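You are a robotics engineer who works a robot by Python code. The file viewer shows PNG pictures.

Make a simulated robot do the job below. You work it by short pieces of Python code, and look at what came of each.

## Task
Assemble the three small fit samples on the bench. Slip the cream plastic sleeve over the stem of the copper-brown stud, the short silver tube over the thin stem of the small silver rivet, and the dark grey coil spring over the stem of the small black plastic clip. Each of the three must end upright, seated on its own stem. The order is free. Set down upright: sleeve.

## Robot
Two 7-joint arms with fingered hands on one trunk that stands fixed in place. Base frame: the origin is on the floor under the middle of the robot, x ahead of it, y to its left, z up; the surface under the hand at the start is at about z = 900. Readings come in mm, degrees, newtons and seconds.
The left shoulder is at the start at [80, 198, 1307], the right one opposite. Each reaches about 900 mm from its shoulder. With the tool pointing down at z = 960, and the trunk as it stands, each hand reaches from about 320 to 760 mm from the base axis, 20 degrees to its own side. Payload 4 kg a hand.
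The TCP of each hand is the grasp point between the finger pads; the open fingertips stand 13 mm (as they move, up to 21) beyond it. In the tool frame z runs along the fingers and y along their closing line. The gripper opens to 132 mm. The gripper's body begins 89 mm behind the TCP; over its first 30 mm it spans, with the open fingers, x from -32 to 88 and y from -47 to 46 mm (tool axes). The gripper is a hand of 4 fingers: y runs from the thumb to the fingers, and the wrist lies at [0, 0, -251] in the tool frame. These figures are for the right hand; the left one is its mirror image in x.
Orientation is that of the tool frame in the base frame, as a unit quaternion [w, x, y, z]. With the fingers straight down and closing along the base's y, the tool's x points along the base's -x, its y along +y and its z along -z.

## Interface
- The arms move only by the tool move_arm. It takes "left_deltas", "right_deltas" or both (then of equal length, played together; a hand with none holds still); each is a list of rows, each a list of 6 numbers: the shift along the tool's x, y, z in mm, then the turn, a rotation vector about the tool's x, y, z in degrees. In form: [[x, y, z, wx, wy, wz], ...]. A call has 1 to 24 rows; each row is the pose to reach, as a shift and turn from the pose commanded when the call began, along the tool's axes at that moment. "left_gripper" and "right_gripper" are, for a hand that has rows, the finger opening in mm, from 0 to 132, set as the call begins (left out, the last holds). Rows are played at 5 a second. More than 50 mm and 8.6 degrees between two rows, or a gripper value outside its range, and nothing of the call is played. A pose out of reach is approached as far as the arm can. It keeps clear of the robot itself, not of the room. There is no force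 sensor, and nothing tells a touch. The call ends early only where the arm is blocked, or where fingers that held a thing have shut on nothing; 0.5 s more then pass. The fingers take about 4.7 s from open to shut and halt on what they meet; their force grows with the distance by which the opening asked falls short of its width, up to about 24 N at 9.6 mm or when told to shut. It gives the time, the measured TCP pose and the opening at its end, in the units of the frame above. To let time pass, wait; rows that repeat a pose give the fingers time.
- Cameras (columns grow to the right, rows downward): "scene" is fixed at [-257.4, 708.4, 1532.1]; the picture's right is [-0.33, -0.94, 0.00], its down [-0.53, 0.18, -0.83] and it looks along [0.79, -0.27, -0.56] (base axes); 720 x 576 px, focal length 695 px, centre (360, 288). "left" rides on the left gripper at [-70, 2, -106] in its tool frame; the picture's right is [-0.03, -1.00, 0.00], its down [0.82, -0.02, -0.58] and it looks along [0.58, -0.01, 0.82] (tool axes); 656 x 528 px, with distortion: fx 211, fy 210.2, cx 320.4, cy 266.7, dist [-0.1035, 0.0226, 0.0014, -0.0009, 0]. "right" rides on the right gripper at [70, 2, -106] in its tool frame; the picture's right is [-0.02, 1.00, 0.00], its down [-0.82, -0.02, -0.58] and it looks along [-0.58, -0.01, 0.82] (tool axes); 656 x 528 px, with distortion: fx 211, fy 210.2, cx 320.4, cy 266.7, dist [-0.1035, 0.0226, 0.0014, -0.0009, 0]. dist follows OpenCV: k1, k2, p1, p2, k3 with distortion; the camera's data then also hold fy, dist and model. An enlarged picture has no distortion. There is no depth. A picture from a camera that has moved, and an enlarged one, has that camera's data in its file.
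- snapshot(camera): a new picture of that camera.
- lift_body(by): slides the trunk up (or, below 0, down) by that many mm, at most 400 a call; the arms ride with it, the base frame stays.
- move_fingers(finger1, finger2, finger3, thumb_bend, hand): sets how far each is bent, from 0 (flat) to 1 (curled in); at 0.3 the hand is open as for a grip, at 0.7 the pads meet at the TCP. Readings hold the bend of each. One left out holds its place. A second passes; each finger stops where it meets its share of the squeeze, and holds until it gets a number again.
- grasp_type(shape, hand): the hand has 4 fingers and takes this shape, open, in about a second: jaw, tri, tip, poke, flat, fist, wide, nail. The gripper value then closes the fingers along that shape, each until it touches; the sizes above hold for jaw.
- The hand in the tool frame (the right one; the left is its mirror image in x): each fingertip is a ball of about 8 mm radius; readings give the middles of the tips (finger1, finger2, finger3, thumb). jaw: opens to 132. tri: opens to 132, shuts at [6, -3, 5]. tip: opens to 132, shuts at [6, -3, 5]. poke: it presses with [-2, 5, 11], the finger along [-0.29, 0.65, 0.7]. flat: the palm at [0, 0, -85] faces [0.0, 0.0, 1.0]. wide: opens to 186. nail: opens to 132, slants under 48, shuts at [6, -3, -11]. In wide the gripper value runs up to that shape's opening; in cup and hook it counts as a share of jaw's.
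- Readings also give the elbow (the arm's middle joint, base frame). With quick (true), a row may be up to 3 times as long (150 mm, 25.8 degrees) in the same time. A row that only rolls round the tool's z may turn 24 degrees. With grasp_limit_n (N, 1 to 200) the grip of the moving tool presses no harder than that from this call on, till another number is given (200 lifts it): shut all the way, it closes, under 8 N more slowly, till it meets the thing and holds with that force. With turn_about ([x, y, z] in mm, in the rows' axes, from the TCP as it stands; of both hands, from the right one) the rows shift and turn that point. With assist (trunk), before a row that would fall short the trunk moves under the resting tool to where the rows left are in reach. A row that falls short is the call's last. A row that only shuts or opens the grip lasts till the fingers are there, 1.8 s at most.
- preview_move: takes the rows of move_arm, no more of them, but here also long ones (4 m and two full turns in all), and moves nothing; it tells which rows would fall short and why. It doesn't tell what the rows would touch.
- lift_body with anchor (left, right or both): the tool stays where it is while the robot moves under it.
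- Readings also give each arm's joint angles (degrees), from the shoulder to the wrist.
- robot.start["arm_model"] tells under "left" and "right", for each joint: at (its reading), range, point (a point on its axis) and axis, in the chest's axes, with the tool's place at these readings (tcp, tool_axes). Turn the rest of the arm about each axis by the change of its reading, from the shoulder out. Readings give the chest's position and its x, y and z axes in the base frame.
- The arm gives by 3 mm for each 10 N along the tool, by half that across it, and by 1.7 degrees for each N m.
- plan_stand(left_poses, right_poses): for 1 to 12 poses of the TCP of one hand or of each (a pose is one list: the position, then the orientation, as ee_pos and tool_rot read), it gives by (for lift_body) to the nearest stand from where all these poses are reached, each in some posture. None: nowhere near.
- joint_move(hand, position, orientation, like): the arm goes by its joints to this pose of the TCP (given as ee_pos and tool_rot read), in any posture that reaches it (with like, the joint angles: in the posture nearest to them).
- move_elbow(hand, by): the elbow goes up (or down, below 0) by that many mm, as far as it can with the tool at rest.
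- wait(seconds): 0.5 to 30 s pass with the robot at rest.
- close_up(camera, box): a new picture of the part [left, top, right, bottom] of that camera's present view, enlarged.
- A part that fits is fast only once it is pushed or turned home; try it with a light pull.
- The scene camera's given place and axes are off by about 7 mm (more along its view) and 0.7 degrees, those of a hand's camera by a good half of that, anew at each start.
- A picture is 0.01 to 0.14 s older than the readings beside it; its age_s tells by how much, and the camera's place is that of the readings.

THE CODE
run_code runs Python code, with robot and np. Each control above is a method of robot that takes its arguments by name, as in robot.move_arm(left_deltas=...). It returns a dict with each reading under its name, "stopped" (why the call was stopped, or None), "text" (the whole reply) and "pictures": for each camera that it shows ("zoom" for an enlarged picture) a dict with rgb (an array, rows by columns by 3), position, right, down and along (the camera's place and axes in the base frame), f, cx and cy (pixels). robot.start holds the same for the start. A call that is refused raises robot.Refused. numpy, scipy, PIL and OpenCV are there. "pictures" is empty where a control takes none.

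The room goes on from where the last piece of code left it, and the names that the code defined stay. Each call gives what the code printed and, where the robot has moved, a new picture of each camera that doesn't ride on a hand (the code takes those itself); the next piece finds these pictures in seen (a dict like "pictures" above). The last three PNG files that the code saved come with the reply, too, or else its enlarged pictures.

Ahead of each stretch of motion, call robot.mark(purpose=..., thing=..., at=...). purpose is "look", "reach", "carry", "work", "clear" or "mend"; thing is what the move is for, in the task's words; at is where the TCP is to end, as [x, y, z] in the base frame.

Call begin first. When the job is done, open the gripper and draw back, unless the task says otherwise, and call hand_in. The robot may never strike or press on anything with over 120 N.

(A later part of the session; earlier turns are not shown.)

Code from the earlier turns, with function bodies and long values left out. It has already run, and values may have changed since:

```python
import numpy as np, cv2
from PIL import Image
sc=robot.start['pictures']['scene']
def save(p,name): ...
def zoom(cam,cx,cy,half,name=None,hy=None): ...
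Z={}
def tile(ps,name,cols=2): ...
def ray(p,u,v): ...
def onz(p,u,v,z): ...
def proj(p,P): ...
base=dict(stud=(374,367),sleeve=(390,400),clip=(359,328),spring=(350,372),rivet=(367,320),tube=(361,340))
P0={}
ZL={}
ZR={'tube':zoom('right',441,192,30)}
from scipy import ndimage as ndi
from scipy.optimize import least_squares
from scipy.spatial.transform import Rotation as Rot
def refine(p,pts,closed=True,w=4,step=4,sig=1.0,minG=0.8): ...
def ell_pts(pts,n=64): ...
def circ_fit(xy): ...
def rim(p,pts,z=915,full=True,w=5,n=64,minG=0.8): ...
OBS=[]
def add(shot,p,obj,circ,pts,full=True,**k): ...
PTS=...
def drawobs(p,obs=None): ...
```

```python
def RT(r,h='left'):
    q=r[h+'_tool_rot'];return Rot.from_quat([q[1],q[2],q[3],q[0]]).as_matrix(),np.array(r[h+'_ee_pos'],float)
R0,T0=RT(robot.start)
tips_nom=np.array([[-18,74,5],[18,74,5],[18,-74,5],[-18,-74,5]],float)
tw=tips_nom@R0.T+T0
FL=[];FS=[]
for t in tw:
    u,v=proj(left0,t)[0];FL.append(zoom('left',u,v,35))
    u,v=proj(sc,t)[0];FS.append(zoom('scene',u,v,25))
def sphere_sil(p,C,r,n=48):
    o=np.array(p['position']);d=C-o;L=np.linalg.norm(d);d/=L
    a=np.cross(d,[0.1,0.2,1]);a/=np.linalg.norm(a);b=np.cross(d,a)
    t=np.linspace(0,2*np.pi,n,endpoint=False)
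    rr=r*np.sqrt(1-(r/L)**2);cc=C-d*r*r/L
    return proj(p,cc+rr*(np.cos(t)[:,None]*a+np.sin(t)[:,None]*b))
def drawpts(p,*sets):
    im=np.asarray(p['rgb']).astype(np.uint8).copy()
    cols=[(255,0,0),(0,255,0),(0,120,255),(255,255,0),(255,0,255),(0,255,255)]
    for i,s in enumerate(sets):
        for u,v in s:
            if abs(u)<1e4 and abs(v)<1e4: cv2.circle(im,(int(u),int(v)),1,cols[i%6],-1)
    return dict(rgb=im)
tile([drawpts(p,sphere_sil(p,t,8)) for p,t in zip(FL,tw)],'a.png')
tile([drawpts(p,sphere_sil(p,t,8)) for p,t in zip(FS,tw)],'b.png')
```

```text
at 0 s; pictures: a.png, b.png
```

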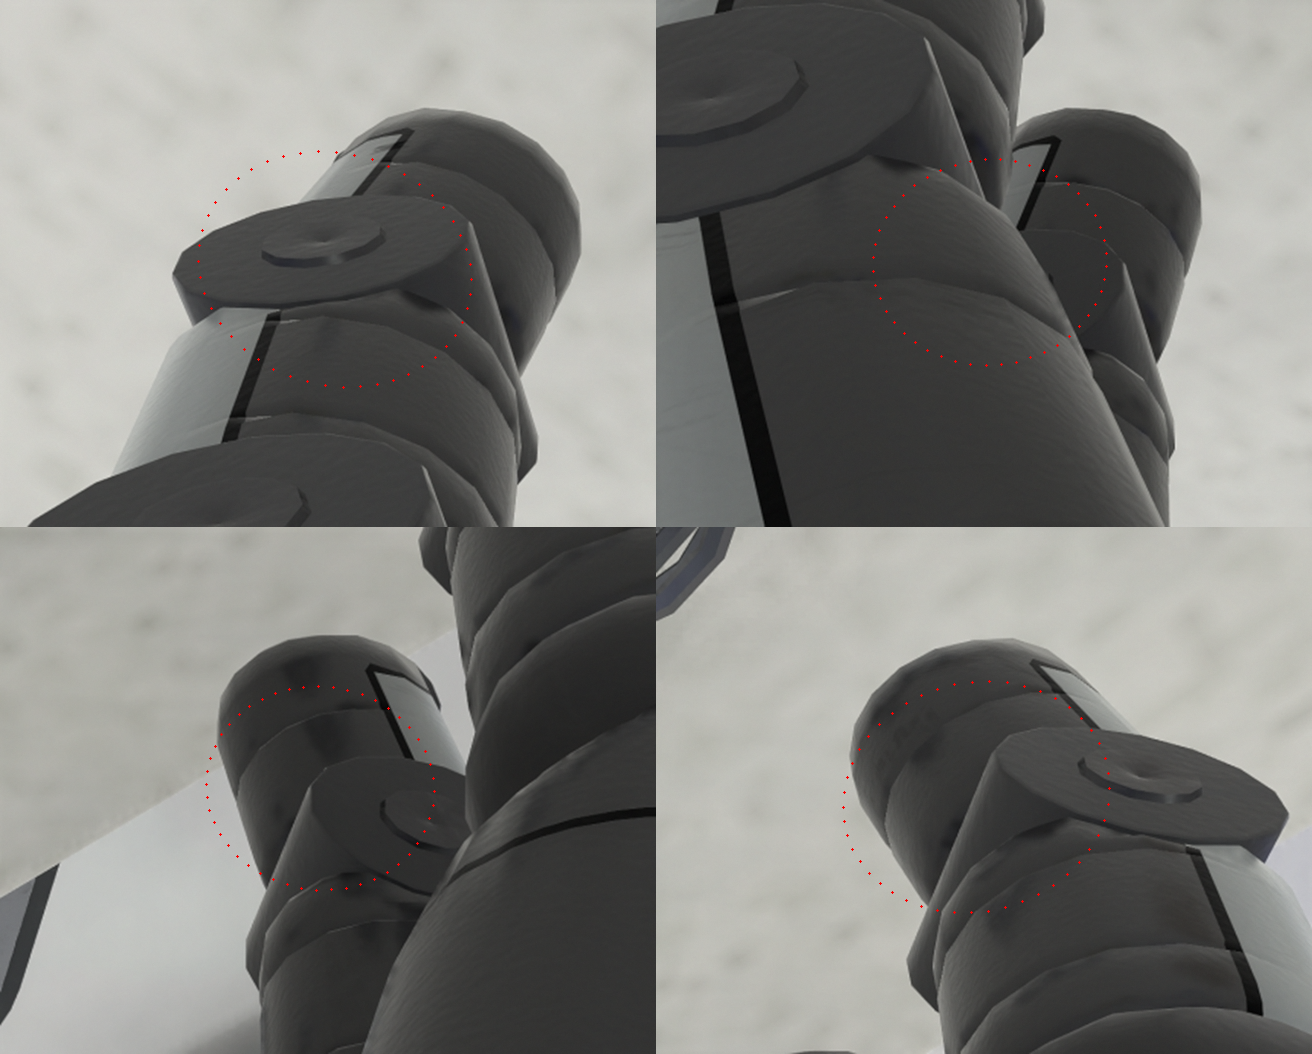

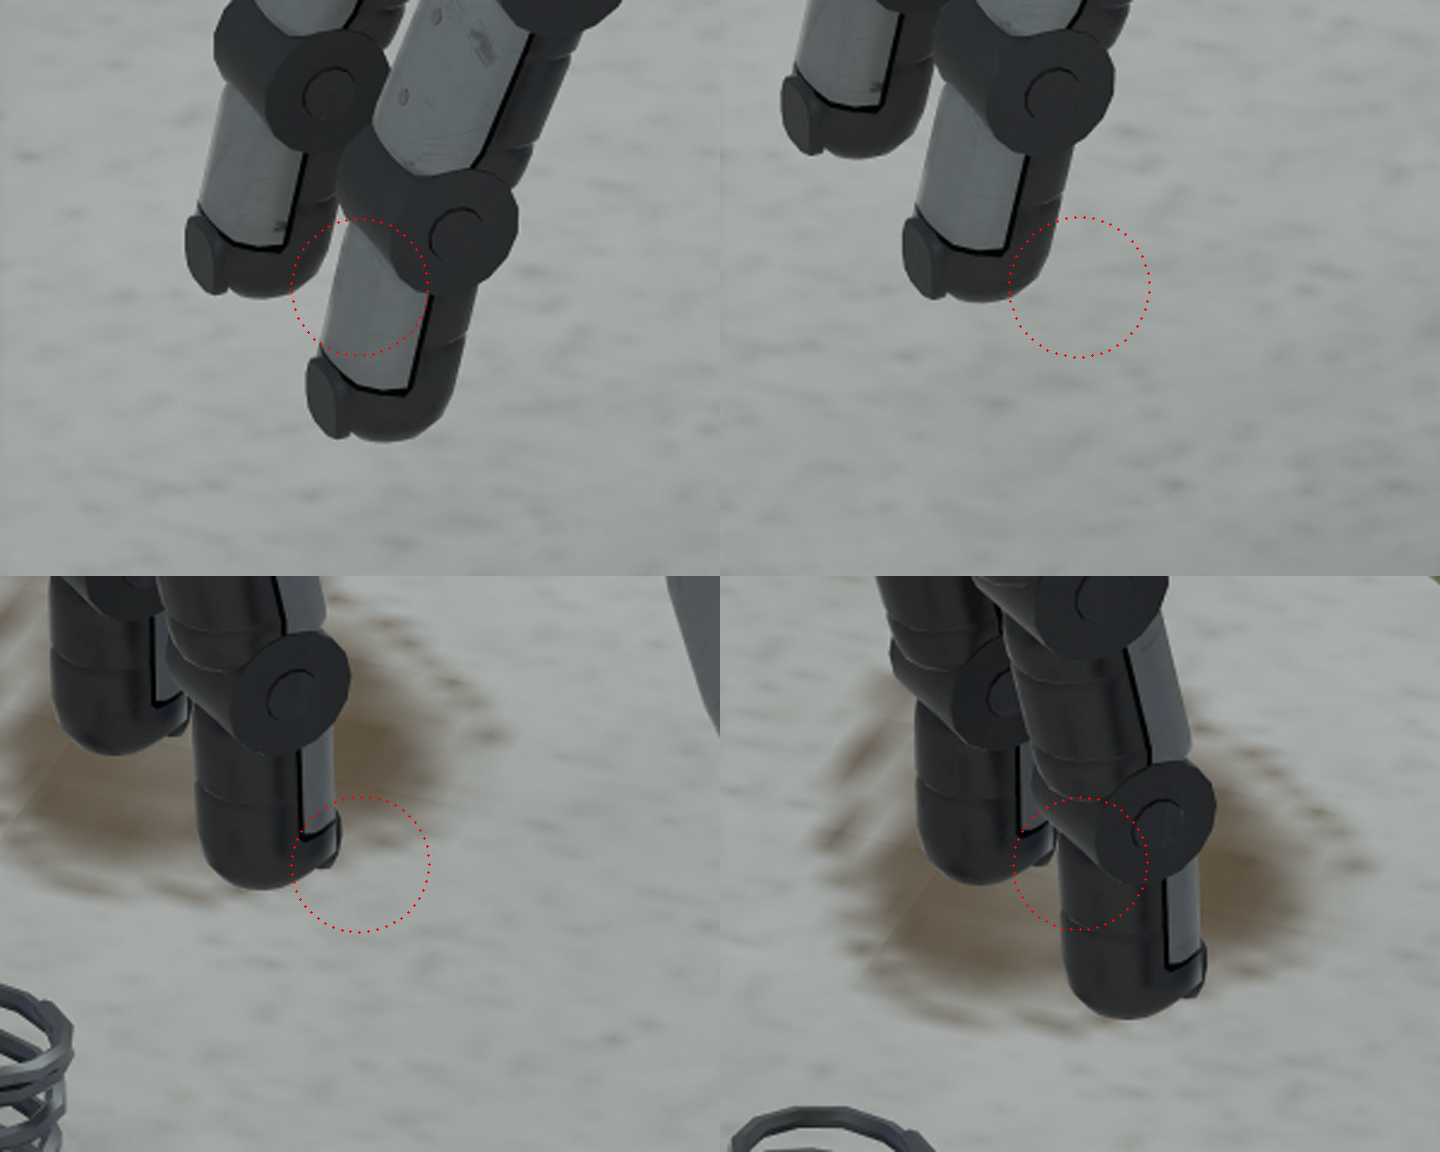

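```python
def sph_edge(p,pts,w=5,n=16):
    D=np.array([ray(p,u,v)[1] for u,v in pts])
    ax=np.linalg.lstsq(D,np.ones(len(D)),rcond=None)[0];cs=1/np.linalg.norm(ax);ax*=cs;sn=np.sqrt(1-cs**2)
    a=np.cross(ax,[0.1,0.2,1]);a/=np.linalg.norm(a);b=np.cross(ax,a)
    an=np.unwrap(np.arctan2(D@b,D@a));t=np.linspace(an[0],an[-1],n)
    q=proj(p,np.array(p['position'])+100*(cs*ax+sn*(np.cos(t)[:,None]*a+np.sin(t)[:,None]*b)))
    return refine(p,q,closed=False,w=w)
HAND={'L0':RT(robot.start,'left'),'R0':RT(robot.start,'right')}
SPH=[]
def addsph(shot,p,hand,tip,pts,**k):
    SPH.append(dict(shot=shot,p=p,hand=hand,tip=np.array(tip,float),e=sph_edge(p,pts,**k),obj='f'))
addsph('L0',FL[0],'L0',tips_nom[0],[(390,118),(430,108),(510,125),(562,170),(580,235)])
addsph('L0',FL[1],'L0',tips_nom[1],[(385,115),(420,108),(490,122),(532,160),(545,215)])
addsph('L0',FL[2],'L0',tips_nom[2],[(218,200),(235,150),(285,115),(350,108),(400,128)])
addsph('L0',FL[3],'L0',tips_nom[3],[(194,230),(212,170),(265,130),(345,111),(390,125)])
addsph('S',FS[0],'L0',tips_nom[0],[(240,294),(268,298),(300,287),(322,260)])
addsph('S',FS[0],'L0',tips_nom[1],[(360,437),(392,442),(425,430),(449,400)])
addsph('S',FS[2],'L0',tips_nom[2],[(202,265),(222,298),(262,314),(300,302)])
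addsph('S',FS[2],'L0',tips_nom[3],[(55,130),(75,163),(115,179),(150,168)])
PAR={}
def par(n,v,s): PAR[n]=[np.atleast_1d(np.array(v,float)),np.atleast_1d(np.array(v,float)),np.atleast_1d(np.array(s,float))]
par('S',[0]*6,[5,5,8,.5,.5,.5]);par('Lm',[0]*6,[2.5,2.5,3,.3,.3,.3]);par('Rm',[0]*6,[2.5,2.5,3,.3,.3,.3])
for h in HAND: par('n'+h,[0]*6,[.4,.4,.4,.12,.12,.12])
par('zt',900,10);par('rf',8,0.3)
for n in P0: par(n+'.xy',P0[n][:2]-[10,10],100)
CIRC={('stud','top'):('r',6.1,'h',30),('stud','ftop'):('R',12.5,'hf',4),('stud','fbot'):('R',12.5,None,0),
('sleeve','top'):('R',11.6,'h',32),('sleeve','hole'):('r',8.6,'h',32),('sleeve','bot'):('R',11.6,None,0),
('clip','fbot'):('R',11,None,0),('clip','ftop'):('R',11,'hf',2),('clip','tip'):(None,0,'h',22),
('rivet','top'):('r',3.5,'h',18),('rivet','fbot'):('R',9,None,0),('rivet','fsh'):('Rs',8,'hs',3),
('tube','hole'):('r',6,'h',20),('tube','sh'):('R',10,'hs',17),('tube','bot'):('Rb',10,None,0)}
for (o,c),(rn,rv,hn,hv) in CIRC.items():
    if rn: par(o+'.'+rn,rv,10)
    if hn: par(o+'.'+hn,hv,20)
def cur(): return {k:v[0] for k,v in PAR.items()}
def rv(x): return Rot.from_rotvec(np.radians(x)).as_matrix()
def handpose(V,h):
    R,T=HAND[h];n=V.get('n'+h,np.zeros(6));return R@rv(n[3:]),T+n[:3]
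MOUNT={}
for h,p in(('L',left0),('R',right0)):
    R,T=HAND[h+'0'];MOUNT[h]=(Rot.from_matrix(R.T@np.c_[p['right'],p['down'],p['along']]).as_matrix(),R.T@(p['position']-T));print(h,MOUNT[h])
def corr(V,shot,p):
    Rc=np.c_[p['right'],p['down'],p['along']];o=np.array(p['position'],float)
    if shot[0]=='S':
        d=V['S'];o=o+Rc@d[:3];Rc=Rc@rv(d[3:])
    else:
        d=V[shot[0]+'m'];R,T=handpose(V,shot);Rm,Tm=MOUNT[shot[0]]
        o=T+R@(Tm+Rm@d[:3]);Rc=R@Rm@rv(d[3:])
    q=dict(p);q.update(position=o,right=Rc[:,0],down=Rc[:,1],along=Rc[:,2]);return q
def rays(p,e):
    return p['along'][None]+((e[:,0]-p['cx'])/p['f'])[:,None]*p['right'][None]+((e[:,1]-p['cy'])/p['f'])[:,None]*p['down'][None]
def circ_res(p,e,C,r,ax=np.array([0,0,1.])):
    D=rays(p,e);X=p['position']+D*(((C-p['position'])@ax)/(D@ax))[:,None]
    n=X-C;n/=np.linalg.norm(n,axis=1)[:,None];Q=C+r*n
    q=proj(p,Q);t=proj(p,Q+0.01*np.cross(ax,n))-q;t/=np.linalg.norm(t,axis=1)[:,None]
    return (e-q)[:,0]*t[:,1]-(e-q)[:,1]*t[:,0]
def sph_res(p,e,C,r):
    D=rays(p,e);D/=np.linalg.norm(D,axis=1)[:,None];v=C-p['position']
    return (np.linalg.norm(np.cross(D,v),axis=1)-r)/np.linalg.norm(v)*p['f']
def circ3(V,obj,circ,pos=None):
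    rn,_,hn,_=CIRC[obj,circ]
    return np.r_[V[(pos or obj)+'.xy'],V['zt'][0]+(V[obj+'.'+hn][0] if hn else 0)],(V[obj+'.'+rn][0] if rn else 0)
EXTRA=[]
def resid(V,verbose=False):
    out=[]
    for o in OBS:
        C,r=circ3(V,o['obj'],o['circ'],o.get('pos'));x=circ_res(corr(V,o['shot'],o['p']),o['e'],C,r);out.append(x/1.5)
        if verbose: print(o['shot'],o['obj'],o['circ'],'rms %.2f'%np.sqrt((x**2).mean()),end=' | ')
    for o in PTS:
        C,r=circ3(V,o['obj'],o['circ'],o.get('pos'));x=proj(corr(V,o['shot'],o['p']),C)[0]-o['uv'];out.append(x/o.get('s',0.8))
        if verbose: print(o['shot'],o['obj'],x.round(1),end=' | ')
    for o in SPH:
        R,T=handpose(V,o['hand']);x=sph_res(corr(V,o['shot'],o['p']),o['e'],T+R@o['tip'],V['rf'][0]);out.append(x/4)
        if verbose: print(o['shot'],'tip rms %.2f'%np.sqrt((x**2).mean()),end=' | ')
    for f in EXTRA: out.append(f(V))
    for k,(v,m,s) in PAR.items(): out.append((V[k]-m)/s)
    return np.concatenate(out)
def solve(show=True):
    ks=list(PAR);sz=np.cumsum([0]+[len(PAR[k][0]) for k in ks])
    un=lambda x:{k:x[sz[i]:sz[i+1]] for i,k in enumerate(ks)}
    s=least_squares(lambda x:resid(un(x)),np.concatenate([PAR[k][0] for k in ks]),loss='soft_l1',f_scale=2,x_scale='jac',max_nfev=25)
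    V=un(s.x);sd=un(np.sqrt(np.diag(np.linalg.inv(s.jac.T@s.jac))))
    for k in ks: PAR[k][0]=V[k].copy()
    if show:
        resid(V,True);print()
        for k in ks: print(k,V[k].round(2),'+-',sd[k].round(2))
    return V
np.set_printoptions(suppress=True,linewidth=160)
V=solve()
```

```text
L (array([[-0.0245604 ,  0.81553262,  0.57818971],
       [-0.99969586, -0.02132595, -0.01238506],
       [ 0.00223002, -0.57831804,  0.81580835]]), array([-7.06000000e+01,  7.43977024e-02, -1.06401149e+02]))
R (array([[-0.02486157, -0.8157076 , -0.57792995],
       [ 0.99968833, -0.01897489, -0.01622317],
       [ 0.00226721, -0.57815316,  0.81592511]]), array([  68.5       ,    1.81019659, -105.0965898 ]))
S stud top rms 0.83 | S stud ftop rms 0.95 | S stud fbot rms 1.83 | S sleeve top rms 0.63 | S sleeve hole rms 0.47 | S sleeve bot rms 1.87 | S clip fbot rms 0.70 | S clip ftop rms 0.95 | S clip ftop rms 1.82 | S rivet top rms 7.53 | S rivet fbot rms 3.95 | S tube hole rms 3.13 | S tube sh rms 3.51 | S tube bot rms 5.63 | L0 rivet top rms 15.46 | L0 rivet fsh rms 11.57 | L0 rivet fbot rms 6.52 | L0 tube hole rms 0.80 | L0 tube sh rms 1.21 | L0 tube bot rms 3.30 | R0 tube hole rms 0.87 | R0 tube sh rms 1.30 | R0 tube bot rms 1.90 | L0 sleeve hole rms 0.48 | L0 sleeve bot rms 1.30 | L0 stud top rms 0.56 | L0 clip fbot rms 1.59 | S clip [0.6 1. ] | L0 clip [-2.3 -1.4] | L0 tip rms 30.61 | L0 tip rms 26.81 | L0 tip rms 18.33 | L0 tip rms 17.36 | S tip rms 8.62 | S tip rms 5.04 | S tip rms 10.42 | S tip rms 12.34 | 
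S [ 4.45  1.92  0.2  -0.14  0.33 -0.06] +- [3.37 1.95 3.94 0.05 0.15 0.11]
Lm [-0.85  0.28 -4.84  0.04 -0.08 -0.11] +- [0.5  0.87 0.75 0.15 0.1  0.12]
Rm [-2.21  0.52  5.26 -0.2  -0.41 -0.11] +- [1.71 1.96 2.59 0.24 0.32 0.29]
nL0 [ 2.82 -0.33  2.19 -0.35  0.19  0.24] +- [2.13 0.45 1.73 0.1  0.14 0.17]
nR0 [ 1.15 -1.84 -2.21  0.43 -0.35  0.48] +- [0.91 1.43 1.83 0.28 0.23 0.39]
zt [899.98] +- [1.89]
rf [10.62] +- [0.67]
stud.xy [314.19 779.97] +- [2.81 2.08]
sleeve.xy [373.3  708.87] +- [2.63 1.82]
clip.xy [460.68 593.77] +- [2.39 1.43]
spring.xy [707.77 132.97] +- [100. 100.]
rivet.xy [762.6  307.23] +- [2.18 0.71]
tube.xy [648.03 203.68] +- [2.14 0.59]
stud.r [5.97] +- [0.03]
stud.h [28.46] +- [0.1]
stud.R [11.82] +- [0.04]
stud.hf [4.39] +- [0.07]
sleeve.R [11.88] +- [0.04]
sleeve.h [30.28] +- [0.1]
sleeve.r [8.85] +- [0.03]
clip.R [11.06] +- [0.07]
clip.hf [1.65] +- [0.15]
clip.h [20.63] +- [0.14]
rivet.r [2.65] +- [0.05]
rivet.h [15.87] +- [0.17]
rivet.R [9.52] +- [0.09]
rivet.Rs [8.51] +- [0.06]
rivet.hs [2.9] +- [0.19]
tube.r [5.88] +- [0.02]
tube.h [18.98] +- [0.15]
tube.R [9.9] +- [0.03]
tube.hs [16.96] +- [0.15]
tube.Rb [10.52] +- [0.08]
at 0 s; pictures: none, as the robot has not moved
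```

```python
import time
def solve(show=True,loss='soft_l1',keys=None,nfev=40):
    ks=keys or list(PAR);sz=np.cumsum([0]+[len(PAR[k][0]) for k in ks]);V0=cur()
    un=lambda x:{**V0,**{k:x[sz[i]:sz[i+1]] for i,k in enumerate(ks)}}
    x=np.concatenate([PAR[k][0] for k in ks]);npri=sum(len(v[0]) for v in PAR.values())
    for it in range(nfev):
        r=resid(un(x));J=np.stack([(resid(un(x+1e-4*np.eye(len(x))[i]))-r)/1e-4 for i in range(len(x))],1)
        w=np.ones(len(r))
        if it>=2: w[:-npri]=(1+(r[:-npri]/2)**2)**-0.25
        Jw=J*w[:,None];dx=-np.linalg.lstsq(Jw,r*w,rcond=None)[0];x=x+dx
        if it>=3 and np.abs(dx).max()<0.01: break
    V=un(x);sd=un(np.sqrt(np.diag(np.linalg.inv(Jw.T@Jw))))
    for k in ks: PAR[k][0]=V[k].copy()
    if show:
        resid(V,True);print('\niters',it)
        for k in ks: print(k,V[k].round(2),'+-',sd[k].round(2))
    return V
V=solve()
```

```text
S stud top rms 0.62 | S stud ftop rms 0.67 | S stud fbot rms 0.69 | S sleeve top rms 0.61 | S sleeve hole rms 0.45 | S sleeve bot rms 1.94 | S clip fbot rms 0.50 | S clip ftop rms 0.46 | S clip ftop rms 0.42 | S rivet top rms 0.23 | S rivet fbot rms 0.39 | S tube hole rms 0.20 | S tube sh rms 0.41 | S tube bot rms 0.97 | L0 rivet top rms 0.34 | L0 rivet fsh rms 0.76 | L0 rivet fbot rms 1.90 | L0 tube hole rms 0.34 | L0 tube sh rms 0.51 | L0 tube bot rms 0.60 | R0 tube hole rms 0.52 | R0 tube sh rms 0.55 | R0 tube bot rms 0.76 | L0 sleeve hole rms 0.22 | L0 sleeve bot rms 0.35 | L0 stud top rms 0.48 | L0 clip fbot rms 0.25 | S clip [-0.   0.1] | L0 clip [-0.6 -0.5] | L0 tip rms 2.30 | L0 tip rms 2.82 | L0 tip rms 2.55 | L0 tip rms 2.19 | S tip rms 1.95 | S tip rms 1.14 | S tip rms 2.04 | S tip rms 1.55 | 
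iters 4
S [ 5.14  4.57  2.12 -0.11  0.35 -0.32] +- [2.23 0.72 1.77 0.03 0.1  0.07]
Lm [-4.72  3.43 -6.71 -0.34  0.13 -0.03] +- [0.23 0.32 0.23 0.1  0.07 0.05]
Rm [ 0.08 -3.12 10.39 -0.05 -0.25 -0.1 ] +- [1.   1.07 0.96 0.18 0.22 0.26]
nL0 [-0.02  0.03  0.22 -0.12  0.08  0.05] +- [0.4  0.39 0.4  0.06 0.1  0.11]
nR0 [ 0.04  0.   -0.2   0.04 -0.02  0.01] +- [0.4  0.4  0.4  0.11 0.11 0.12]
zt [900.8] +- [0.46]
rf [8.34] +- [0.14]
stud.xy [309.28 777.7 ] +- [1.31 1.18]
sleeve.xy [368.2  707.31] +- [1.16 1.04]
clip.xy [455.25 593.23] +- [0.93 0.82]
spring.xy [707.77 132.97] +- [100. 100.]
rivet.xy [755.95 309.92] +- [0.47 0.47]
tube.xy [642.52 206.73] +- [0.41 0.41]
stud.r [5.92] +- [0.02]
stud.h [27.88] +- [0.06]
stud.R [11.79] +- [0.03]
stud.hf [4.05] +- [0.06]
sleeve.R [11.83] +- [0.03]
sleeve.h [29.9] +- [0.06]
sleeve.r [8.78] +- [0.02]
clip.R [10.82] +- [0.05]
clip.hf [2.04] +- [0.12]
clip.h [20.8] +- [0.09]
rivet.r [3.48] +- [0.01]
rivet.h [17.97] +- [0.07]
rivet.R [8.97] +- [0.04]
rivet.Rs [7.87] +- [0.02]
rivet.hs [3.09] +- [0.09]
tube.r [5.85] +- [0.02]
tube.h [19.95] +- [0.08]
tube.R [9.84] +- [0.02]
tube.hs [17.94] +- [0.08]
tube.Rb [9.86] +- [0.04]
at 0 s; pictures: none, as the robot has not moved
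```

```python
pS=corr(V,'S',Z['spring']);pL=corr(V,'L0',ZL['spring'])
sil=[(pS,[(280,215),(276,235),(272,272),(269,312),(264,345),(262,372),(457,212),(450,268),(447,305),(442,345),(440,375)]),(pL,[(130,305),(228,450),(378,100),(500,185)])]
def f(x):
    out=[]
    for p,e in sil:
        D=rays(p,np.array(e,float))[:,:2];D/=np.linalg.norm(D,axis=1)[:,None];v=x[:2]-p['position'][:2]
        out+=list(np.abs(D[:,0]*v[1]-D[:,1]*v[0])-x[2])
    return np.array(out)
x0=onz(pL,370,320,929)
s=least_squares(f,[x0[0],x0[1],13]);print(x0,s.x,s.fun.round(2))
SP=s.x
def cpts(p,C,r,n=60,ax=None):
    t=np.linspace(0,2*np.pi,n,endpoint=False)
    a=np.array([1.,0,0]);b=np.array([0,1.,0])
    if ax is not None:
        a=np.cross(b,ax);a/=np.linalg.norm(a);b=np.cross(ax,a)
    return proj(p,np.array(C)+r*(np.cos(t)[:,None]*a+np.sin(t)[:,None]*b))
zt=V['zt'][0]
for p,n in((pS,'a.png'),(pL,'b.png')):
    save(drawpts(p,cpts(p,[*SP[:2],zt+1.2],SP[2]),cpts(p,[*SP[:2],zt+29],SP[2]),cpts(p,[*SP[:2],zt+29],SP[2]-2.6)),n)
def Rtool(yaw,tilt):
    # yaw: direction of the camera side (tool -x); tilt: fingers lean toward that side
    return rv([0,0,yaw])@rv([0,-tilt,0])@np.diag([-1.,1,-1])
def quat(R):
    q=Rot.from_matrix(R).as_quat();return [q[3],q[0],q[1],q[2]]
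PIN=np.array([-18,0,8.])
def pose_for(P,yaw,tilt,pin=None):
    R=Rtool(yaw,tilt);return R,np.array(P,float)-R@(PIN if pin is None else pin)
def delta(Rc,Tc,R,T):
    return [float(a) for a in np.r_[Rc.T@(T-Tc),np.degrees(Rot.from_matrix(Rc.T@R).as_rotvec())]]
sh=np.array([80,198])
XY={n:V[n+'.xy'] for n in P0};XY['spring']=SP[:2]
for n in XY:
    d=XY[n]-sh;print(n,np.linalg.norm(d).round(),np.degrees(np.arctan2(d[1],d[0])).round(1))
for n,yaw,z in(('rivet',9,918),('rivet',9,945),('stud',68,925),('stud',68,965),('spring',0,920)):
    for tilt in(0,5,10,15):
        R,T=pose_for([*XY[n],z],yaw,tilt)
        print(n,z,tilt,robot.plan_stand(left_poses=[[*map(float,T),*map(float,quat(R))]])['text'],'||',robot.preview_move(left_deltas=[delta(R0,T0,R,T)])['text'])
```

```text
[701.56080541 138.15072481 929.        ] [700.93051642 138.27461754  13.06895138] [-0.14  0.12  0.11 -0.1   0.1  -0.05 -0.18 -0.19  0.05  0.04  0.3  -0.22  0.2  -0.08  0.06]
stud 623.0 68.4
sleeve 585.0 60.5
clip 545.0 46.5
spring 624.0 -5.5
rivet 685.0 9.4
tube 563.0 0.9
rivet 918 0 by: None || left hand would fall short: row 1 (row 1: the arm is stretched; short by 49.0 mm and 3.0 degrees; no clear posture reaches the last pose from here; it does with the tool turned by [5.0, -30.0, 0.0] degrees about the base axes; with assist the robot looks for a place from which the rows are in reach)
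left fingertips at the last pose, as now bent (base frame): [[743.0, 382.0, 922.0], [708.0, 376.0, 922.0], [731.0, 230.0, 922.0], [767.0, 236.0, 922.0]]
rivet 918 5 by: None || left hand would fall short: row 1 (row 1: the arm is stretched; short by 21.0 mm and 1.0 degrees; the last pose is in reach with the trunk moved by -50.0 mm; with assist the robot looks for a place from which the rows are in reach)
left fingertips at the last pose, as now bent (base frame): [[743.0, 382.0, 922.0], [708.0, 376.0, 919.0], [731.0, 230.0, 919.0], [766.0, 236.0, 922.0]]
rivet 918 10 by: None || every row is in reach
left fingertips at the last pose, as now bent (base frame): [[743.0, 382.0, 922.0], [708.0, 377.0, 916.0], [731.0, 230.0, 915.0], [766.0, 236.0, 922.0]]
rivet 918 15 by: -100.0 || every row is in reach
left fingertips at the last pose, as now bent (base frame): [[743.0, 382.0, 922.0], [708.0, 377.0, 913.0], [731.0, 230.0, 912.0], [766.0, 236.0, 922.0]]
rivet 945 0 by: None || left hand would fall short: row 1 (row 1: the arm is stretched; short by 44.0 mm and 3.0 degrees; no clear posture reaches the last pose from here; it does with the tool turned by [24.0, -18.0, 0.0] degrees about the base axes; with assist the robot looks for a place from which the rows are in reach)
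left fingertips at the last pose, as now bent (base frame): [[743.0, 382.0, 949.0], [708.0, 376.0, 949.0], [731.0, 230.0, 949.0], [767.0, 236.0, 949.0]]
rivet 945 5 by: None || left hand would fall short: row 1 (row 1: the arm is stretched; short by 10.0 mm and 1.0 degrees; the last pose is in reach with the trunk moved by -50.0 mm; with assist the robot looks for a place from which the rows are in reach)
left fingertips at the last pose, as now bent (base frame): [[743.0, 382.0, 949.0], [708.0, 376.0, 946.0], [731.0, 230.0, 946.0], [766.0, 236.0, 949.0]]
rivet 945 10 by: None || every row is in reach
left fingertips at the last pose, as now bent (base frame): [[743.0, 382.0, 949.0], [708.0, 376.0, 943.0], [731.0, 230.0, 942.0], [766.0, 236.0, 949.0]]
rivet 945 15 by: -100.0 || every row is in reach
left fingertips at the last pose, as now bent (base frame): [[743.0, 382.0, 949.0], [708.0, 376.0, 940.0], [731.0, 230.0, 939.0], [766.0, 236.0, 949.0]]
stud 925 0 by: -100.0 || every row is in reach
left fingertips at the last pose, as now bent (base frame): [[240.0, 804.0, 931.0], [226.0, 771.0, 931.0], [363.0, 716.0, 931.0], [377.0, 749.0, 931.0]]
stud 925 5 by: -100.0 || every row is in reach
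left fingertips at the last pose, as now bent (base frame): [[240.0, 804.0, 931.0], [226.0, 771.0, 927.0], [363.0, 715.0, 927.0], [377.0, 749.0, 931.0]]
stud 925 10 by: -100.0 || every row is in reach
left fingertips at the last pose, as now bent (base frame): [[239.0, 804.0, 931.0], [226.0, 771.0, 924.0], [363.0, 716.0, 924.0], [377.0, 749.0, 931.0]]
stud 925 15 by: -100.0 || every row is in reach
left fingertips at the last pose, as now bent (base frame): [[239.0, 804.0, 931.0], [226.0, 772.0, 921.0], [364.0, 716.0, 921.0], [377.0, 748.0, 930.0]]
stud 965 0 by: -100.0 || every row is in reach
left fingertips at the last pose, as now bent (base frame): [[240.0, 804.0, 971.0], [226.0, 771.0, 971.0], [363.0, 715.0, 970.0], [377.0, 749.0, 971.0]]
stud 965 5 by: -100.0 || every row is in reach
left fingertips at the last pose, as now bent (base frame): [[240.0, 804.0, 971.0], [226.0, 771.0, 967.0], [363.0, 715.0, 967.0], [377.0, 749.0, 971.0]]
stud 965 10 by: -100.0 || every row is in reach
left fingertips at the last pose, as now bent (base frame): [[239.0, 804.0, 971.0], [226.0, 771.0, 964.0], [363.0, 715.0, 964.0], [377.0, 748.0, 971.0]]
stud 965 15 by: -100.0 || every row is in reach
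left fingertips at the last pose, as now bent (base frame): [[239.0, 804.0, 971.0], [226.0, 771.0, 961.0], [364.0, 716.0, 961.0], [377.0, 748.0, 970.0]]
spring 920 0 by: -100.0 || left hand would fall short: row 1 (row 1: the arm would meet the other arm; short by 13.0 mm and 0.0 degrees; the last pose is in reach with the trunk moved by -50.0 mm; with assist the robot looks for a place from which the rows are in reach)
left fingertips at the last pose, as now bent (base frame): [[700.0, 211.0, 924.0], [664.0, 211.0, 924.0], [664.0, 63.0, 923.0], [700.0, 63.0, 923.0]]
spring 920 5 by: -100.0 || left hand would fall short: row 1 (row 1: the arm would meet the other arm; short by 22.0 mm and 1.0 degrees; the last pose is in reach with the trunk moved by -100.0 mm; with assist the robot looks for a place from which the rows are in reach)
left fingertips at the last pose, as now bent (base frame): [[700.0, 211.0, 924.0], [664.0, 211.0, 921.0], [664.0, 63.0, 920.0], [700.0, 63.0, 923.0]]
spring 920 10 by: None || left hand would fall short: row 1 (row 1: the arm would meet the other arm; short by 26.0 mm and 3.0 degrees; the last pose is in reach with the trunk moved by -450.0 mm; with assist the robot looks for a place from which the rows are in reach)
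left fingertips at the last pose, as now bent (base frame): [[699.0, 211.0, 924.0], [664.0, 211.0, 917.0], [664.0, 63.0, 917.0], [700.0, 63.0, 923.0]]
spring 920 15 by: None || left hand would fall short: row 1 (row 1: the arm would meet the other arm; short by 32.0 mm and 6.0 degrees; the last pose is in reach with the trunk moved by -500.0 mm; with assist the robot looks for a place from which the rows are in reach)
left fingertips at the last pose, as now bent (base frame): [[699.0, 211.0, 924.0], [664.0, 211.0, 914.0], [665.0, 63.0, 914.0], [699.0, 63.0, 923.0]]
at 0 s; pictures: scene, a.png, b.png
```

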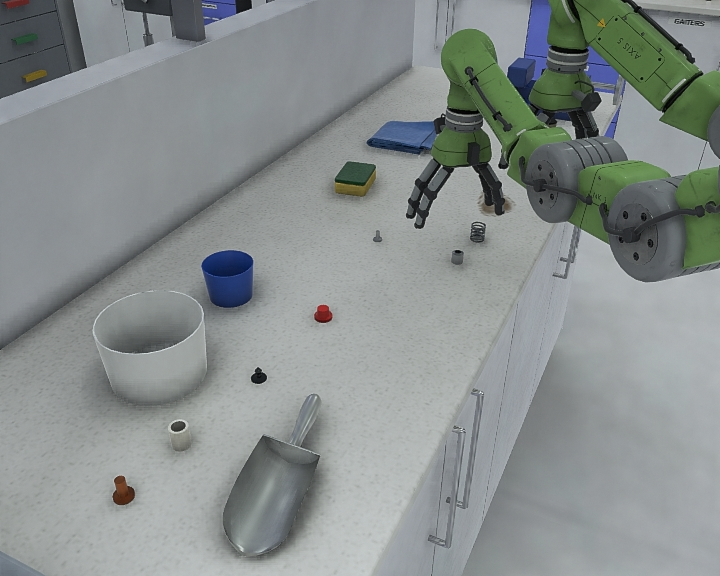

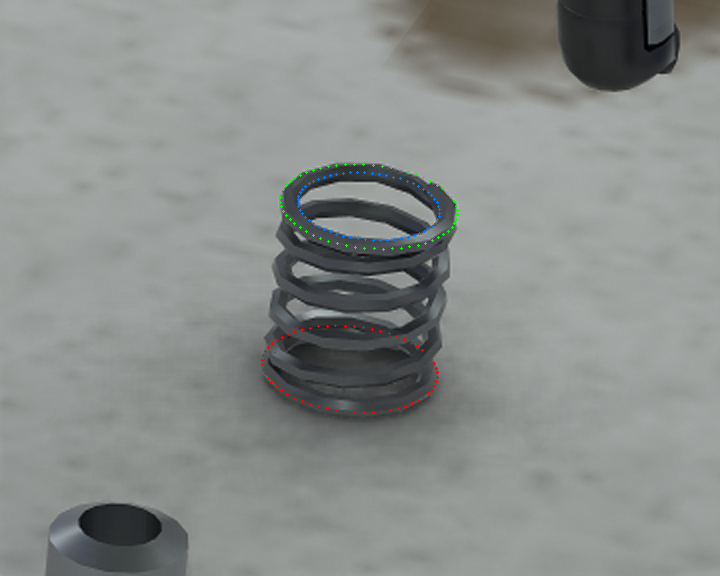

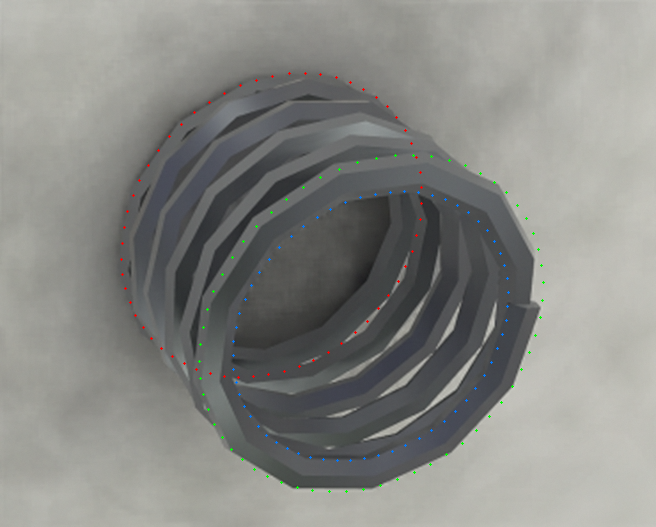

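```python
for tilt in(10,12,14):
    for ex in(5,10,15,20,25):
        u=(XY['rivet']-sh)/np.linalg.norm(XY['rivet']-sh)
        R,T=pose_for([*(XY['rivet']+ex*u),918],9,tilt)
        print(tilt,ex,robot.preview_move(left_deltas=[delta(R0,T0,R,T)])['text'].split('\n')[0][:150])
robot.mark(purpose='reach',thing='short silver tube',at=[float(a) for a in pose_for([*XY['tube'],915],1,12)[1]])
r=robot.grasp_type(shape='tip',hand='left');print(r['text'])
```

```text
10 5 every row is in reach
10 10 every row is in reach
10 15 left hand would fall short: row 1 (row 1: the arm is stretched; short by 10.0 mm and 1.0 degrees; the last pose is in reach with the trunk moved by -5
10 20 left hand would fall short: row 1 (row 1: the arm is stretched; short by 21.0 mm and 2.0 degrees; the last pose is in reach with the trunk moved by -5
10 25 left hand would fall short: row 1 (row 1: the arm is stretched; short by 29.0 mm and 2.0 degrees; the last pose is in reach with the trunk moved by -1
12 5 every row is in reach
12 10 every row is in reach
12 15 every row is in reach
12 20 every row is in reach
12 25 left hand would fall short: row 1 (row 1: the arm is stretched; short by 11.0 mm and 1.0 degrees; the last pose is in reach with the trunk moved by -5
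14 5 every row is in reach
14 10 every row is in reach
14 15 every row is in reach
14 20 every row is in reach
14 25 every row is in reach
time: 0.9
left_ee_pos: [682.9, 198.3, 979.7]
left_tool_rot: [-0.001, 0.0, 1.0, -0.002]
left_gripper_width: 132.0
left_shape: tip
left_bend: [0.3, 0.3, 0.3, 0.3]
left_fingertips: [[-17.7, 74.6, 5.0], [17.4, 73.6, 5.0], [17.5, -74.5, 5.1], [-18.2, -74.4, 4.7]]
left_joint angles: [0.0, 48.6, 21.3, 38.5, 127.1, 138.7, -142.9]
left_elbow: [379.6, 194.4, 1173.1]
right_ee_pos: [634.0, 58.3, 1073.0]
right_tool_rot: [-0.001, 0.0, 1.0, 0.0]
right_gripper_width: 132.0
right_shape: jaw
right_bend: [0.3, 0.3, 0.3, 0.3]
right_fingertips: [[18.3, 74.1, 5.2], [-17.9, 73.6, 4.4], [-18.5, -73.6, 5.2], [18.7, -73.4, 4.1]]
right_joint angles: [-25.0, 63.0, 8.9, 46.4, 105.2, 164.5, 40.1]
right_elbow: [371.8, -63.9, 1212.9]
trunk travel left (down, up): [-717.0, 123.0]
chest position: [4.5, 0.8, 1307.5]
chest axes: [[1.0, -0.0001, -0.0039], [0.0001, 1.0, -0.0009], [0.0039, 0.0009, 1.0]]
at 1 s; pictures: scene
```

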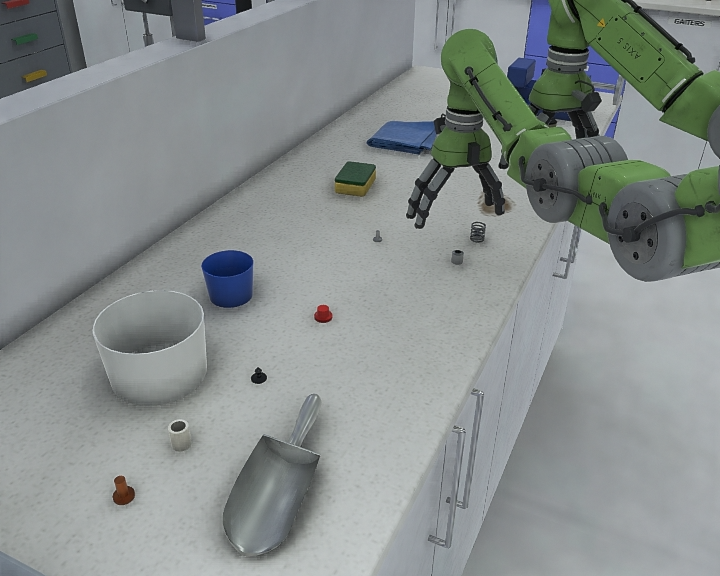

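```python
last=r
a=zoom('left',315,247,30);b=zoom('left',183,117,30)
u,v=proj(sc,tw[0])[0];c=zoom('scene',u,v,25)
print(a['position'],a['along'],a['right'])
g=lambda p:cv2.cvtColor(np.asarray(p['rgb']).astype(np.uint8),cv2.COLOR_RGB2GRAY).astype(np.float32)
def shift(p0,p1,box):
    t=g(p0)[box[1]:box[3],box[0]:box[2]];m=cv2.matchTemplate(g(p1),t,cv2.TM_CCOEFF_NORMED);_,mx,_,l=cv2.minMaxLoc(m);return l[0]-box[0],l[1]-box[1],mx
print(shift(ZL['tube'],a,(200,120,440,420)),shift(ZL['rivet'],b,(170,130,490,420)),shift(FS[0],c,(180,100,520,450)))
tile([ZL['tube'],a],'a.png')
```

```text
[ 751.1  198.6 1086.8] [-0.579  -0.0163 -0.8151] [ 0.0244 -0.9997  0.0027]
(-7, 4, 0.9965916872024536) (-10, 5, 0.9955253601074219) (3, 1, 0.9984607100486755)
at 1 s; pictures: a.png
```

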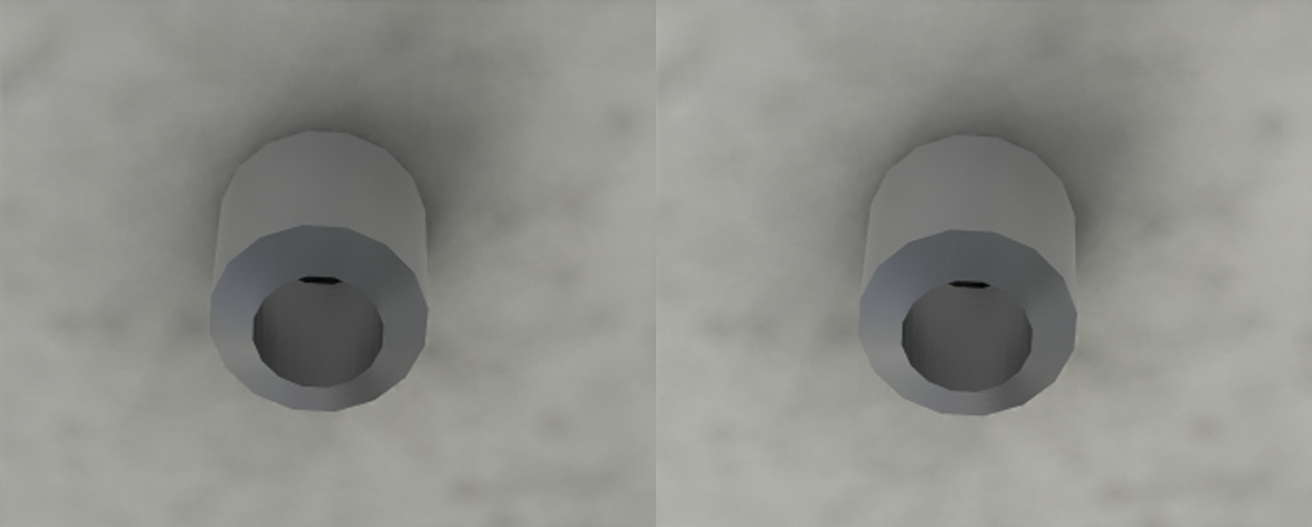

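```python
MOUNT['L']=(MOUNT['L'][0],np.array([-70,1.6,-106.2]));MOUNT['R']=(MOUNT['R'][0],np.array([70,1.8,-106.]))
def hand_from_cam(p,h='L'):
    Rc=Rot.from_matrix(np.c_[p['right'],p['down'],p['along']]).as_matrix();Rm,Tm=MOUNT[h]
    R=Rc@Rm.T;return R,np.array(p['position'])-R@Tm
HAND['L0']=hand_from_cam(left0);HAND['R0']=hand_from_cam(right0,'R')
for h in HAND: par('n'+h,[0]*6,[.2,.2,.2,.05,.05,.05])
V=solve(show=False);print({k:V[k].round(2) for k in V if 'xy' in k or k in('zt','Lm','S')})
def snap(name):
    p=robot.snapshot(camera='left')['pictures']['left'];HAND[name]=hand_from_cam(p);FULL[name]=p
    return p
FULL={'L0':left0}
def now(): return hand_from_cam(robot.snapshot(camera='left')['pictures']['left'])
from scipy.spatial.transform import Slerp
def ease(n): t=np.arange(1,n+1)/n;return t*t*(3-2*t)
def line_rows(Rc,Tc,R,T,n):
    d=np.array(delta(Rc,Tc,R,T));return [[float(a) for a in d*s] for s in ease(n)]
fl=lambda a:[float(x) for x in a]
def brief(r): print('\n'.join(l for l in r['text'].split('\n') if not l.startswith('right_') and not l.startswith('chest axes')),'\nstopped:',r['stopped'])
Rc,Tc=now()
R,T=pose_for([*V['tube.xy'],945],0,12)
n=10
L=line_rows(Rc,Tc,R,T,n)
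Rr,Tr=HAND['R0'];Rt=line_rows(Rr,Tr,Rr,np.array([610,-130,Tr[2]]),n)
pv=robot.preview_move(left_deltas=L,right_deltas=Rt)['text'];print(pv)
if pv.startswith('every'):
    robot.mark(purpose='reach',thing='short silver tube',at=fl(T))
    r=robot.move_arm(left_deltas=L,right_deltas=Rt,left_gripper=40);print(r['text'])
    CMD=(R,T)
    p=snap('L1');save(p,'a.png');print(delta(*HAND['L1'],R,T))
```

```text
{'S': array([ 6.66,  4.  ,  2.57, -0.11,  0.34, -0.34]), 'Lm': array([-2.98,  2.95, -7.23, -0.4 ,  0.07, -0.06]), 'zt': array([900.79]), 'stud.xy': array([309.46, 776.15]), 'sleeve.xy': array([368.42, 705.76]), 'clip.xy': array([455.57, 591.69]), 'spring.xy': array([707.77, 132.97]), 'rivet.xy': array([756.51, 308.41]), 'tube.xy': array([643.11, 205.13])}
every row is in reach
left fingertips at the last pose, as now bent (base frame): [[641.0, 280.0, 949.0], [605.0, 280.0, 941.0], [605.0, 132.0, 941.0], [641.0, 132.0, 948.0]]
right fingertips at the last pose, as now bent (base frame): [[588.0, -57.0, 1069.0], [624.0, -57.0, 1069.0], [624.0, -205.0, 1069.0], [588.0, -205.0, 1069.0]]
time: 4.0
left_ee_pos: [622.0, 206.5, 950.3]
left_tool_rot: [0.103, 0.0, 0.995, 0.002]
left_gripper_width: 40.1
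left_shape: tip
left_bend: [0.58, 0.58, 0.58, 0.58]
left_fingertips: [[-18.1, 27.5, 5.3], [17.7, 28.4, 4.5], [18.5, -28.8, 5.8], [-18.4, -27.6, 4.9]]
left_joint angles: [0.9, 18.1, 33.2, 69.1, 126.6, 139.1, -144.1]
left_elbow: [286.5, 199.0, 1072.6]
right_ee_pos: [607.5, -131.8, 1074.0]
right_tool_rot: [-0.001, 0.0, 1.0, 0.0]
right_gripper_width: 132.0
right_shape: jaw
right_bend: [0.3, 0.3, 0.3, 0.3]
right_fingertips: [[18.3, 74.1, 5.2], [-17.9, 73.6, 4.4], [-18.5, -73.6, 5.2], [18.7, -73.4, 4.1]]
right_joint angles: [-7.2, 27.7, 72.5, 15.5, 113.4, 155.6, 30.5]
right_elbow: [314.5, -167.3, 1227.6]
left joints allow a turn about the tool's z of: [30.0, -320.0]
right joints allow a turn about the tool's z of: [150.0, -210.0]
trunk travel left (down, up): [-717.0, 123.0]
chest position: [4.4, 0.1, 1311.4]
chest axes: [[1.0, 0.0, -0.0031], [0.0, 1.0, -0.0003], [0.0031, 0.0003, 1.0]]
[-1.3383747201024636, -0.8290799538629353, 1.5436580093390673, 0.14330547079608857, -0.19434259000396412, 0.09026051854189804]
at 4 s; pictures: scene, a.png
```

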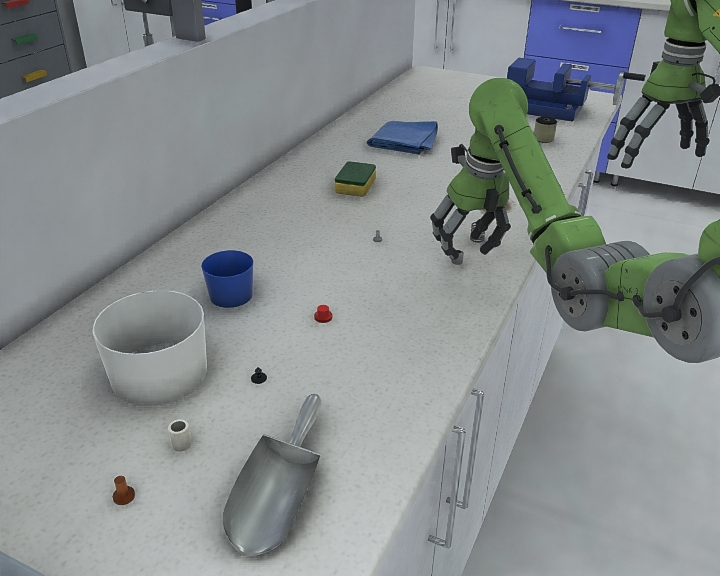

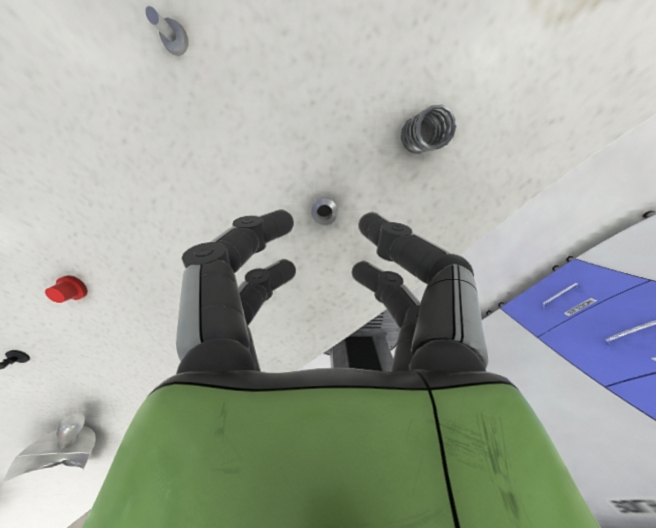

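```python
def zoom_at(cam,shot,P,halfmm,V=None):
    V=V or cur();full=sc if cam=='scene' else FULL[shot]
    pc=corr(V,'S' if cam=='scene' else shot,full);P=np.array(P,float)
    u,v=proj(pc,P)[0];dep=(P-pc['position'])@pc['along']
    H,W=full['rgb'].shape[:2];h=max(halfmm*pc['f']/max(dep,np.linalg.norm(P-pc['position'])*0.8),12)
    u=np.clip(u,h,W-h);v=np.clip(v,h*.8,H-h*.8)
    return zoom(cam,float(u),float(v),float(h))
def auto(shot,p,obj,circ,arc=None,w=8,pos=None,minG=0.8,keep=True):
    V=cur();pc=corr(V,shot,p);C,r=circ3(V,obj,circ,pos)
    a0=np.arctan2(*(pc['position']-C)[1::-1])
    t=np.linspace(0,2*np.pi,64,endpoint=False) if arc is None else a0+np.radians(np.linspace(arc[0],arc[1],max(8,int(abs(arc[1]-arc[0])/5.6))))
    for ww in(w,4):
        e=refine(p,proj(pc,C+r*np.c_[np.cos(t),np.sin(t),0*t]),closed=arc is None,w=ww,minG=minG)
        s=least_squares(lambda x:circ_res(pc,e,C+[x[0],x[1],0],r),[0,0],loss='soft_l1');C=C+[s.x[0],s.x[1],0]
    o=dict(shot=shot,p=p,obj=obj,circ=circ,e=e,pos=pos)
    if keep: OBS.append(o)
    return o
def overlay(shot,p,objs,tips=None,hand=None):
    V=cur();pc=corr(V,shot,p);sets=[]
    for o in objs:
        sets.append(np.vstack([cpts(pc,*circ3(V,o,c),n=40) for (oo,c) in CIRC if oo==o]))
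    if tips is not None:
        R,T=handpose(V,hand or shot);sets.append(np.vstack([sphere_sil(pc,T+R@t,8.3,32) for t in tips]))
    return drawpts(p,*sets)
def tipsat(w): y=w/2+8;return np.array([[-18,y,5],[18,y,5],[18,-y,5],[-18,-y,5]],float)
par('nL1',[0]*6,[.2,.2,.2,.05,.05,.05])
zt=V['zt'][0]
z1t=zoom_at('left','L1',[*V['tube.xy'],zt+18],20);z1r=zoom_at('left','L1',[*V['rivet.xy'],zt+9],25);z1c=zoom_at('left','L1',[*V['clip.xy'],zt+9],40)
R1,T1=HAND['L1']
z1f=zoom_at('left','L1',T1+R1@[-3,0,5],48)
s1f=zoom_at('scene','L1',T1+R1@[0,0,0],65)
tile([overlay('L1',z1t,['tube']),overlay('L1',z1r,['rivet']),overlay('L1',z1c,['clip']),overlay('L1',z1f,['tube'],tipsat(40))],'a.png')
save(overlay('S',s1f,['tube'],tipsat(40),'L1'),'b.png')
```

```text
at 4 s; pictures: a.png, b.png
```

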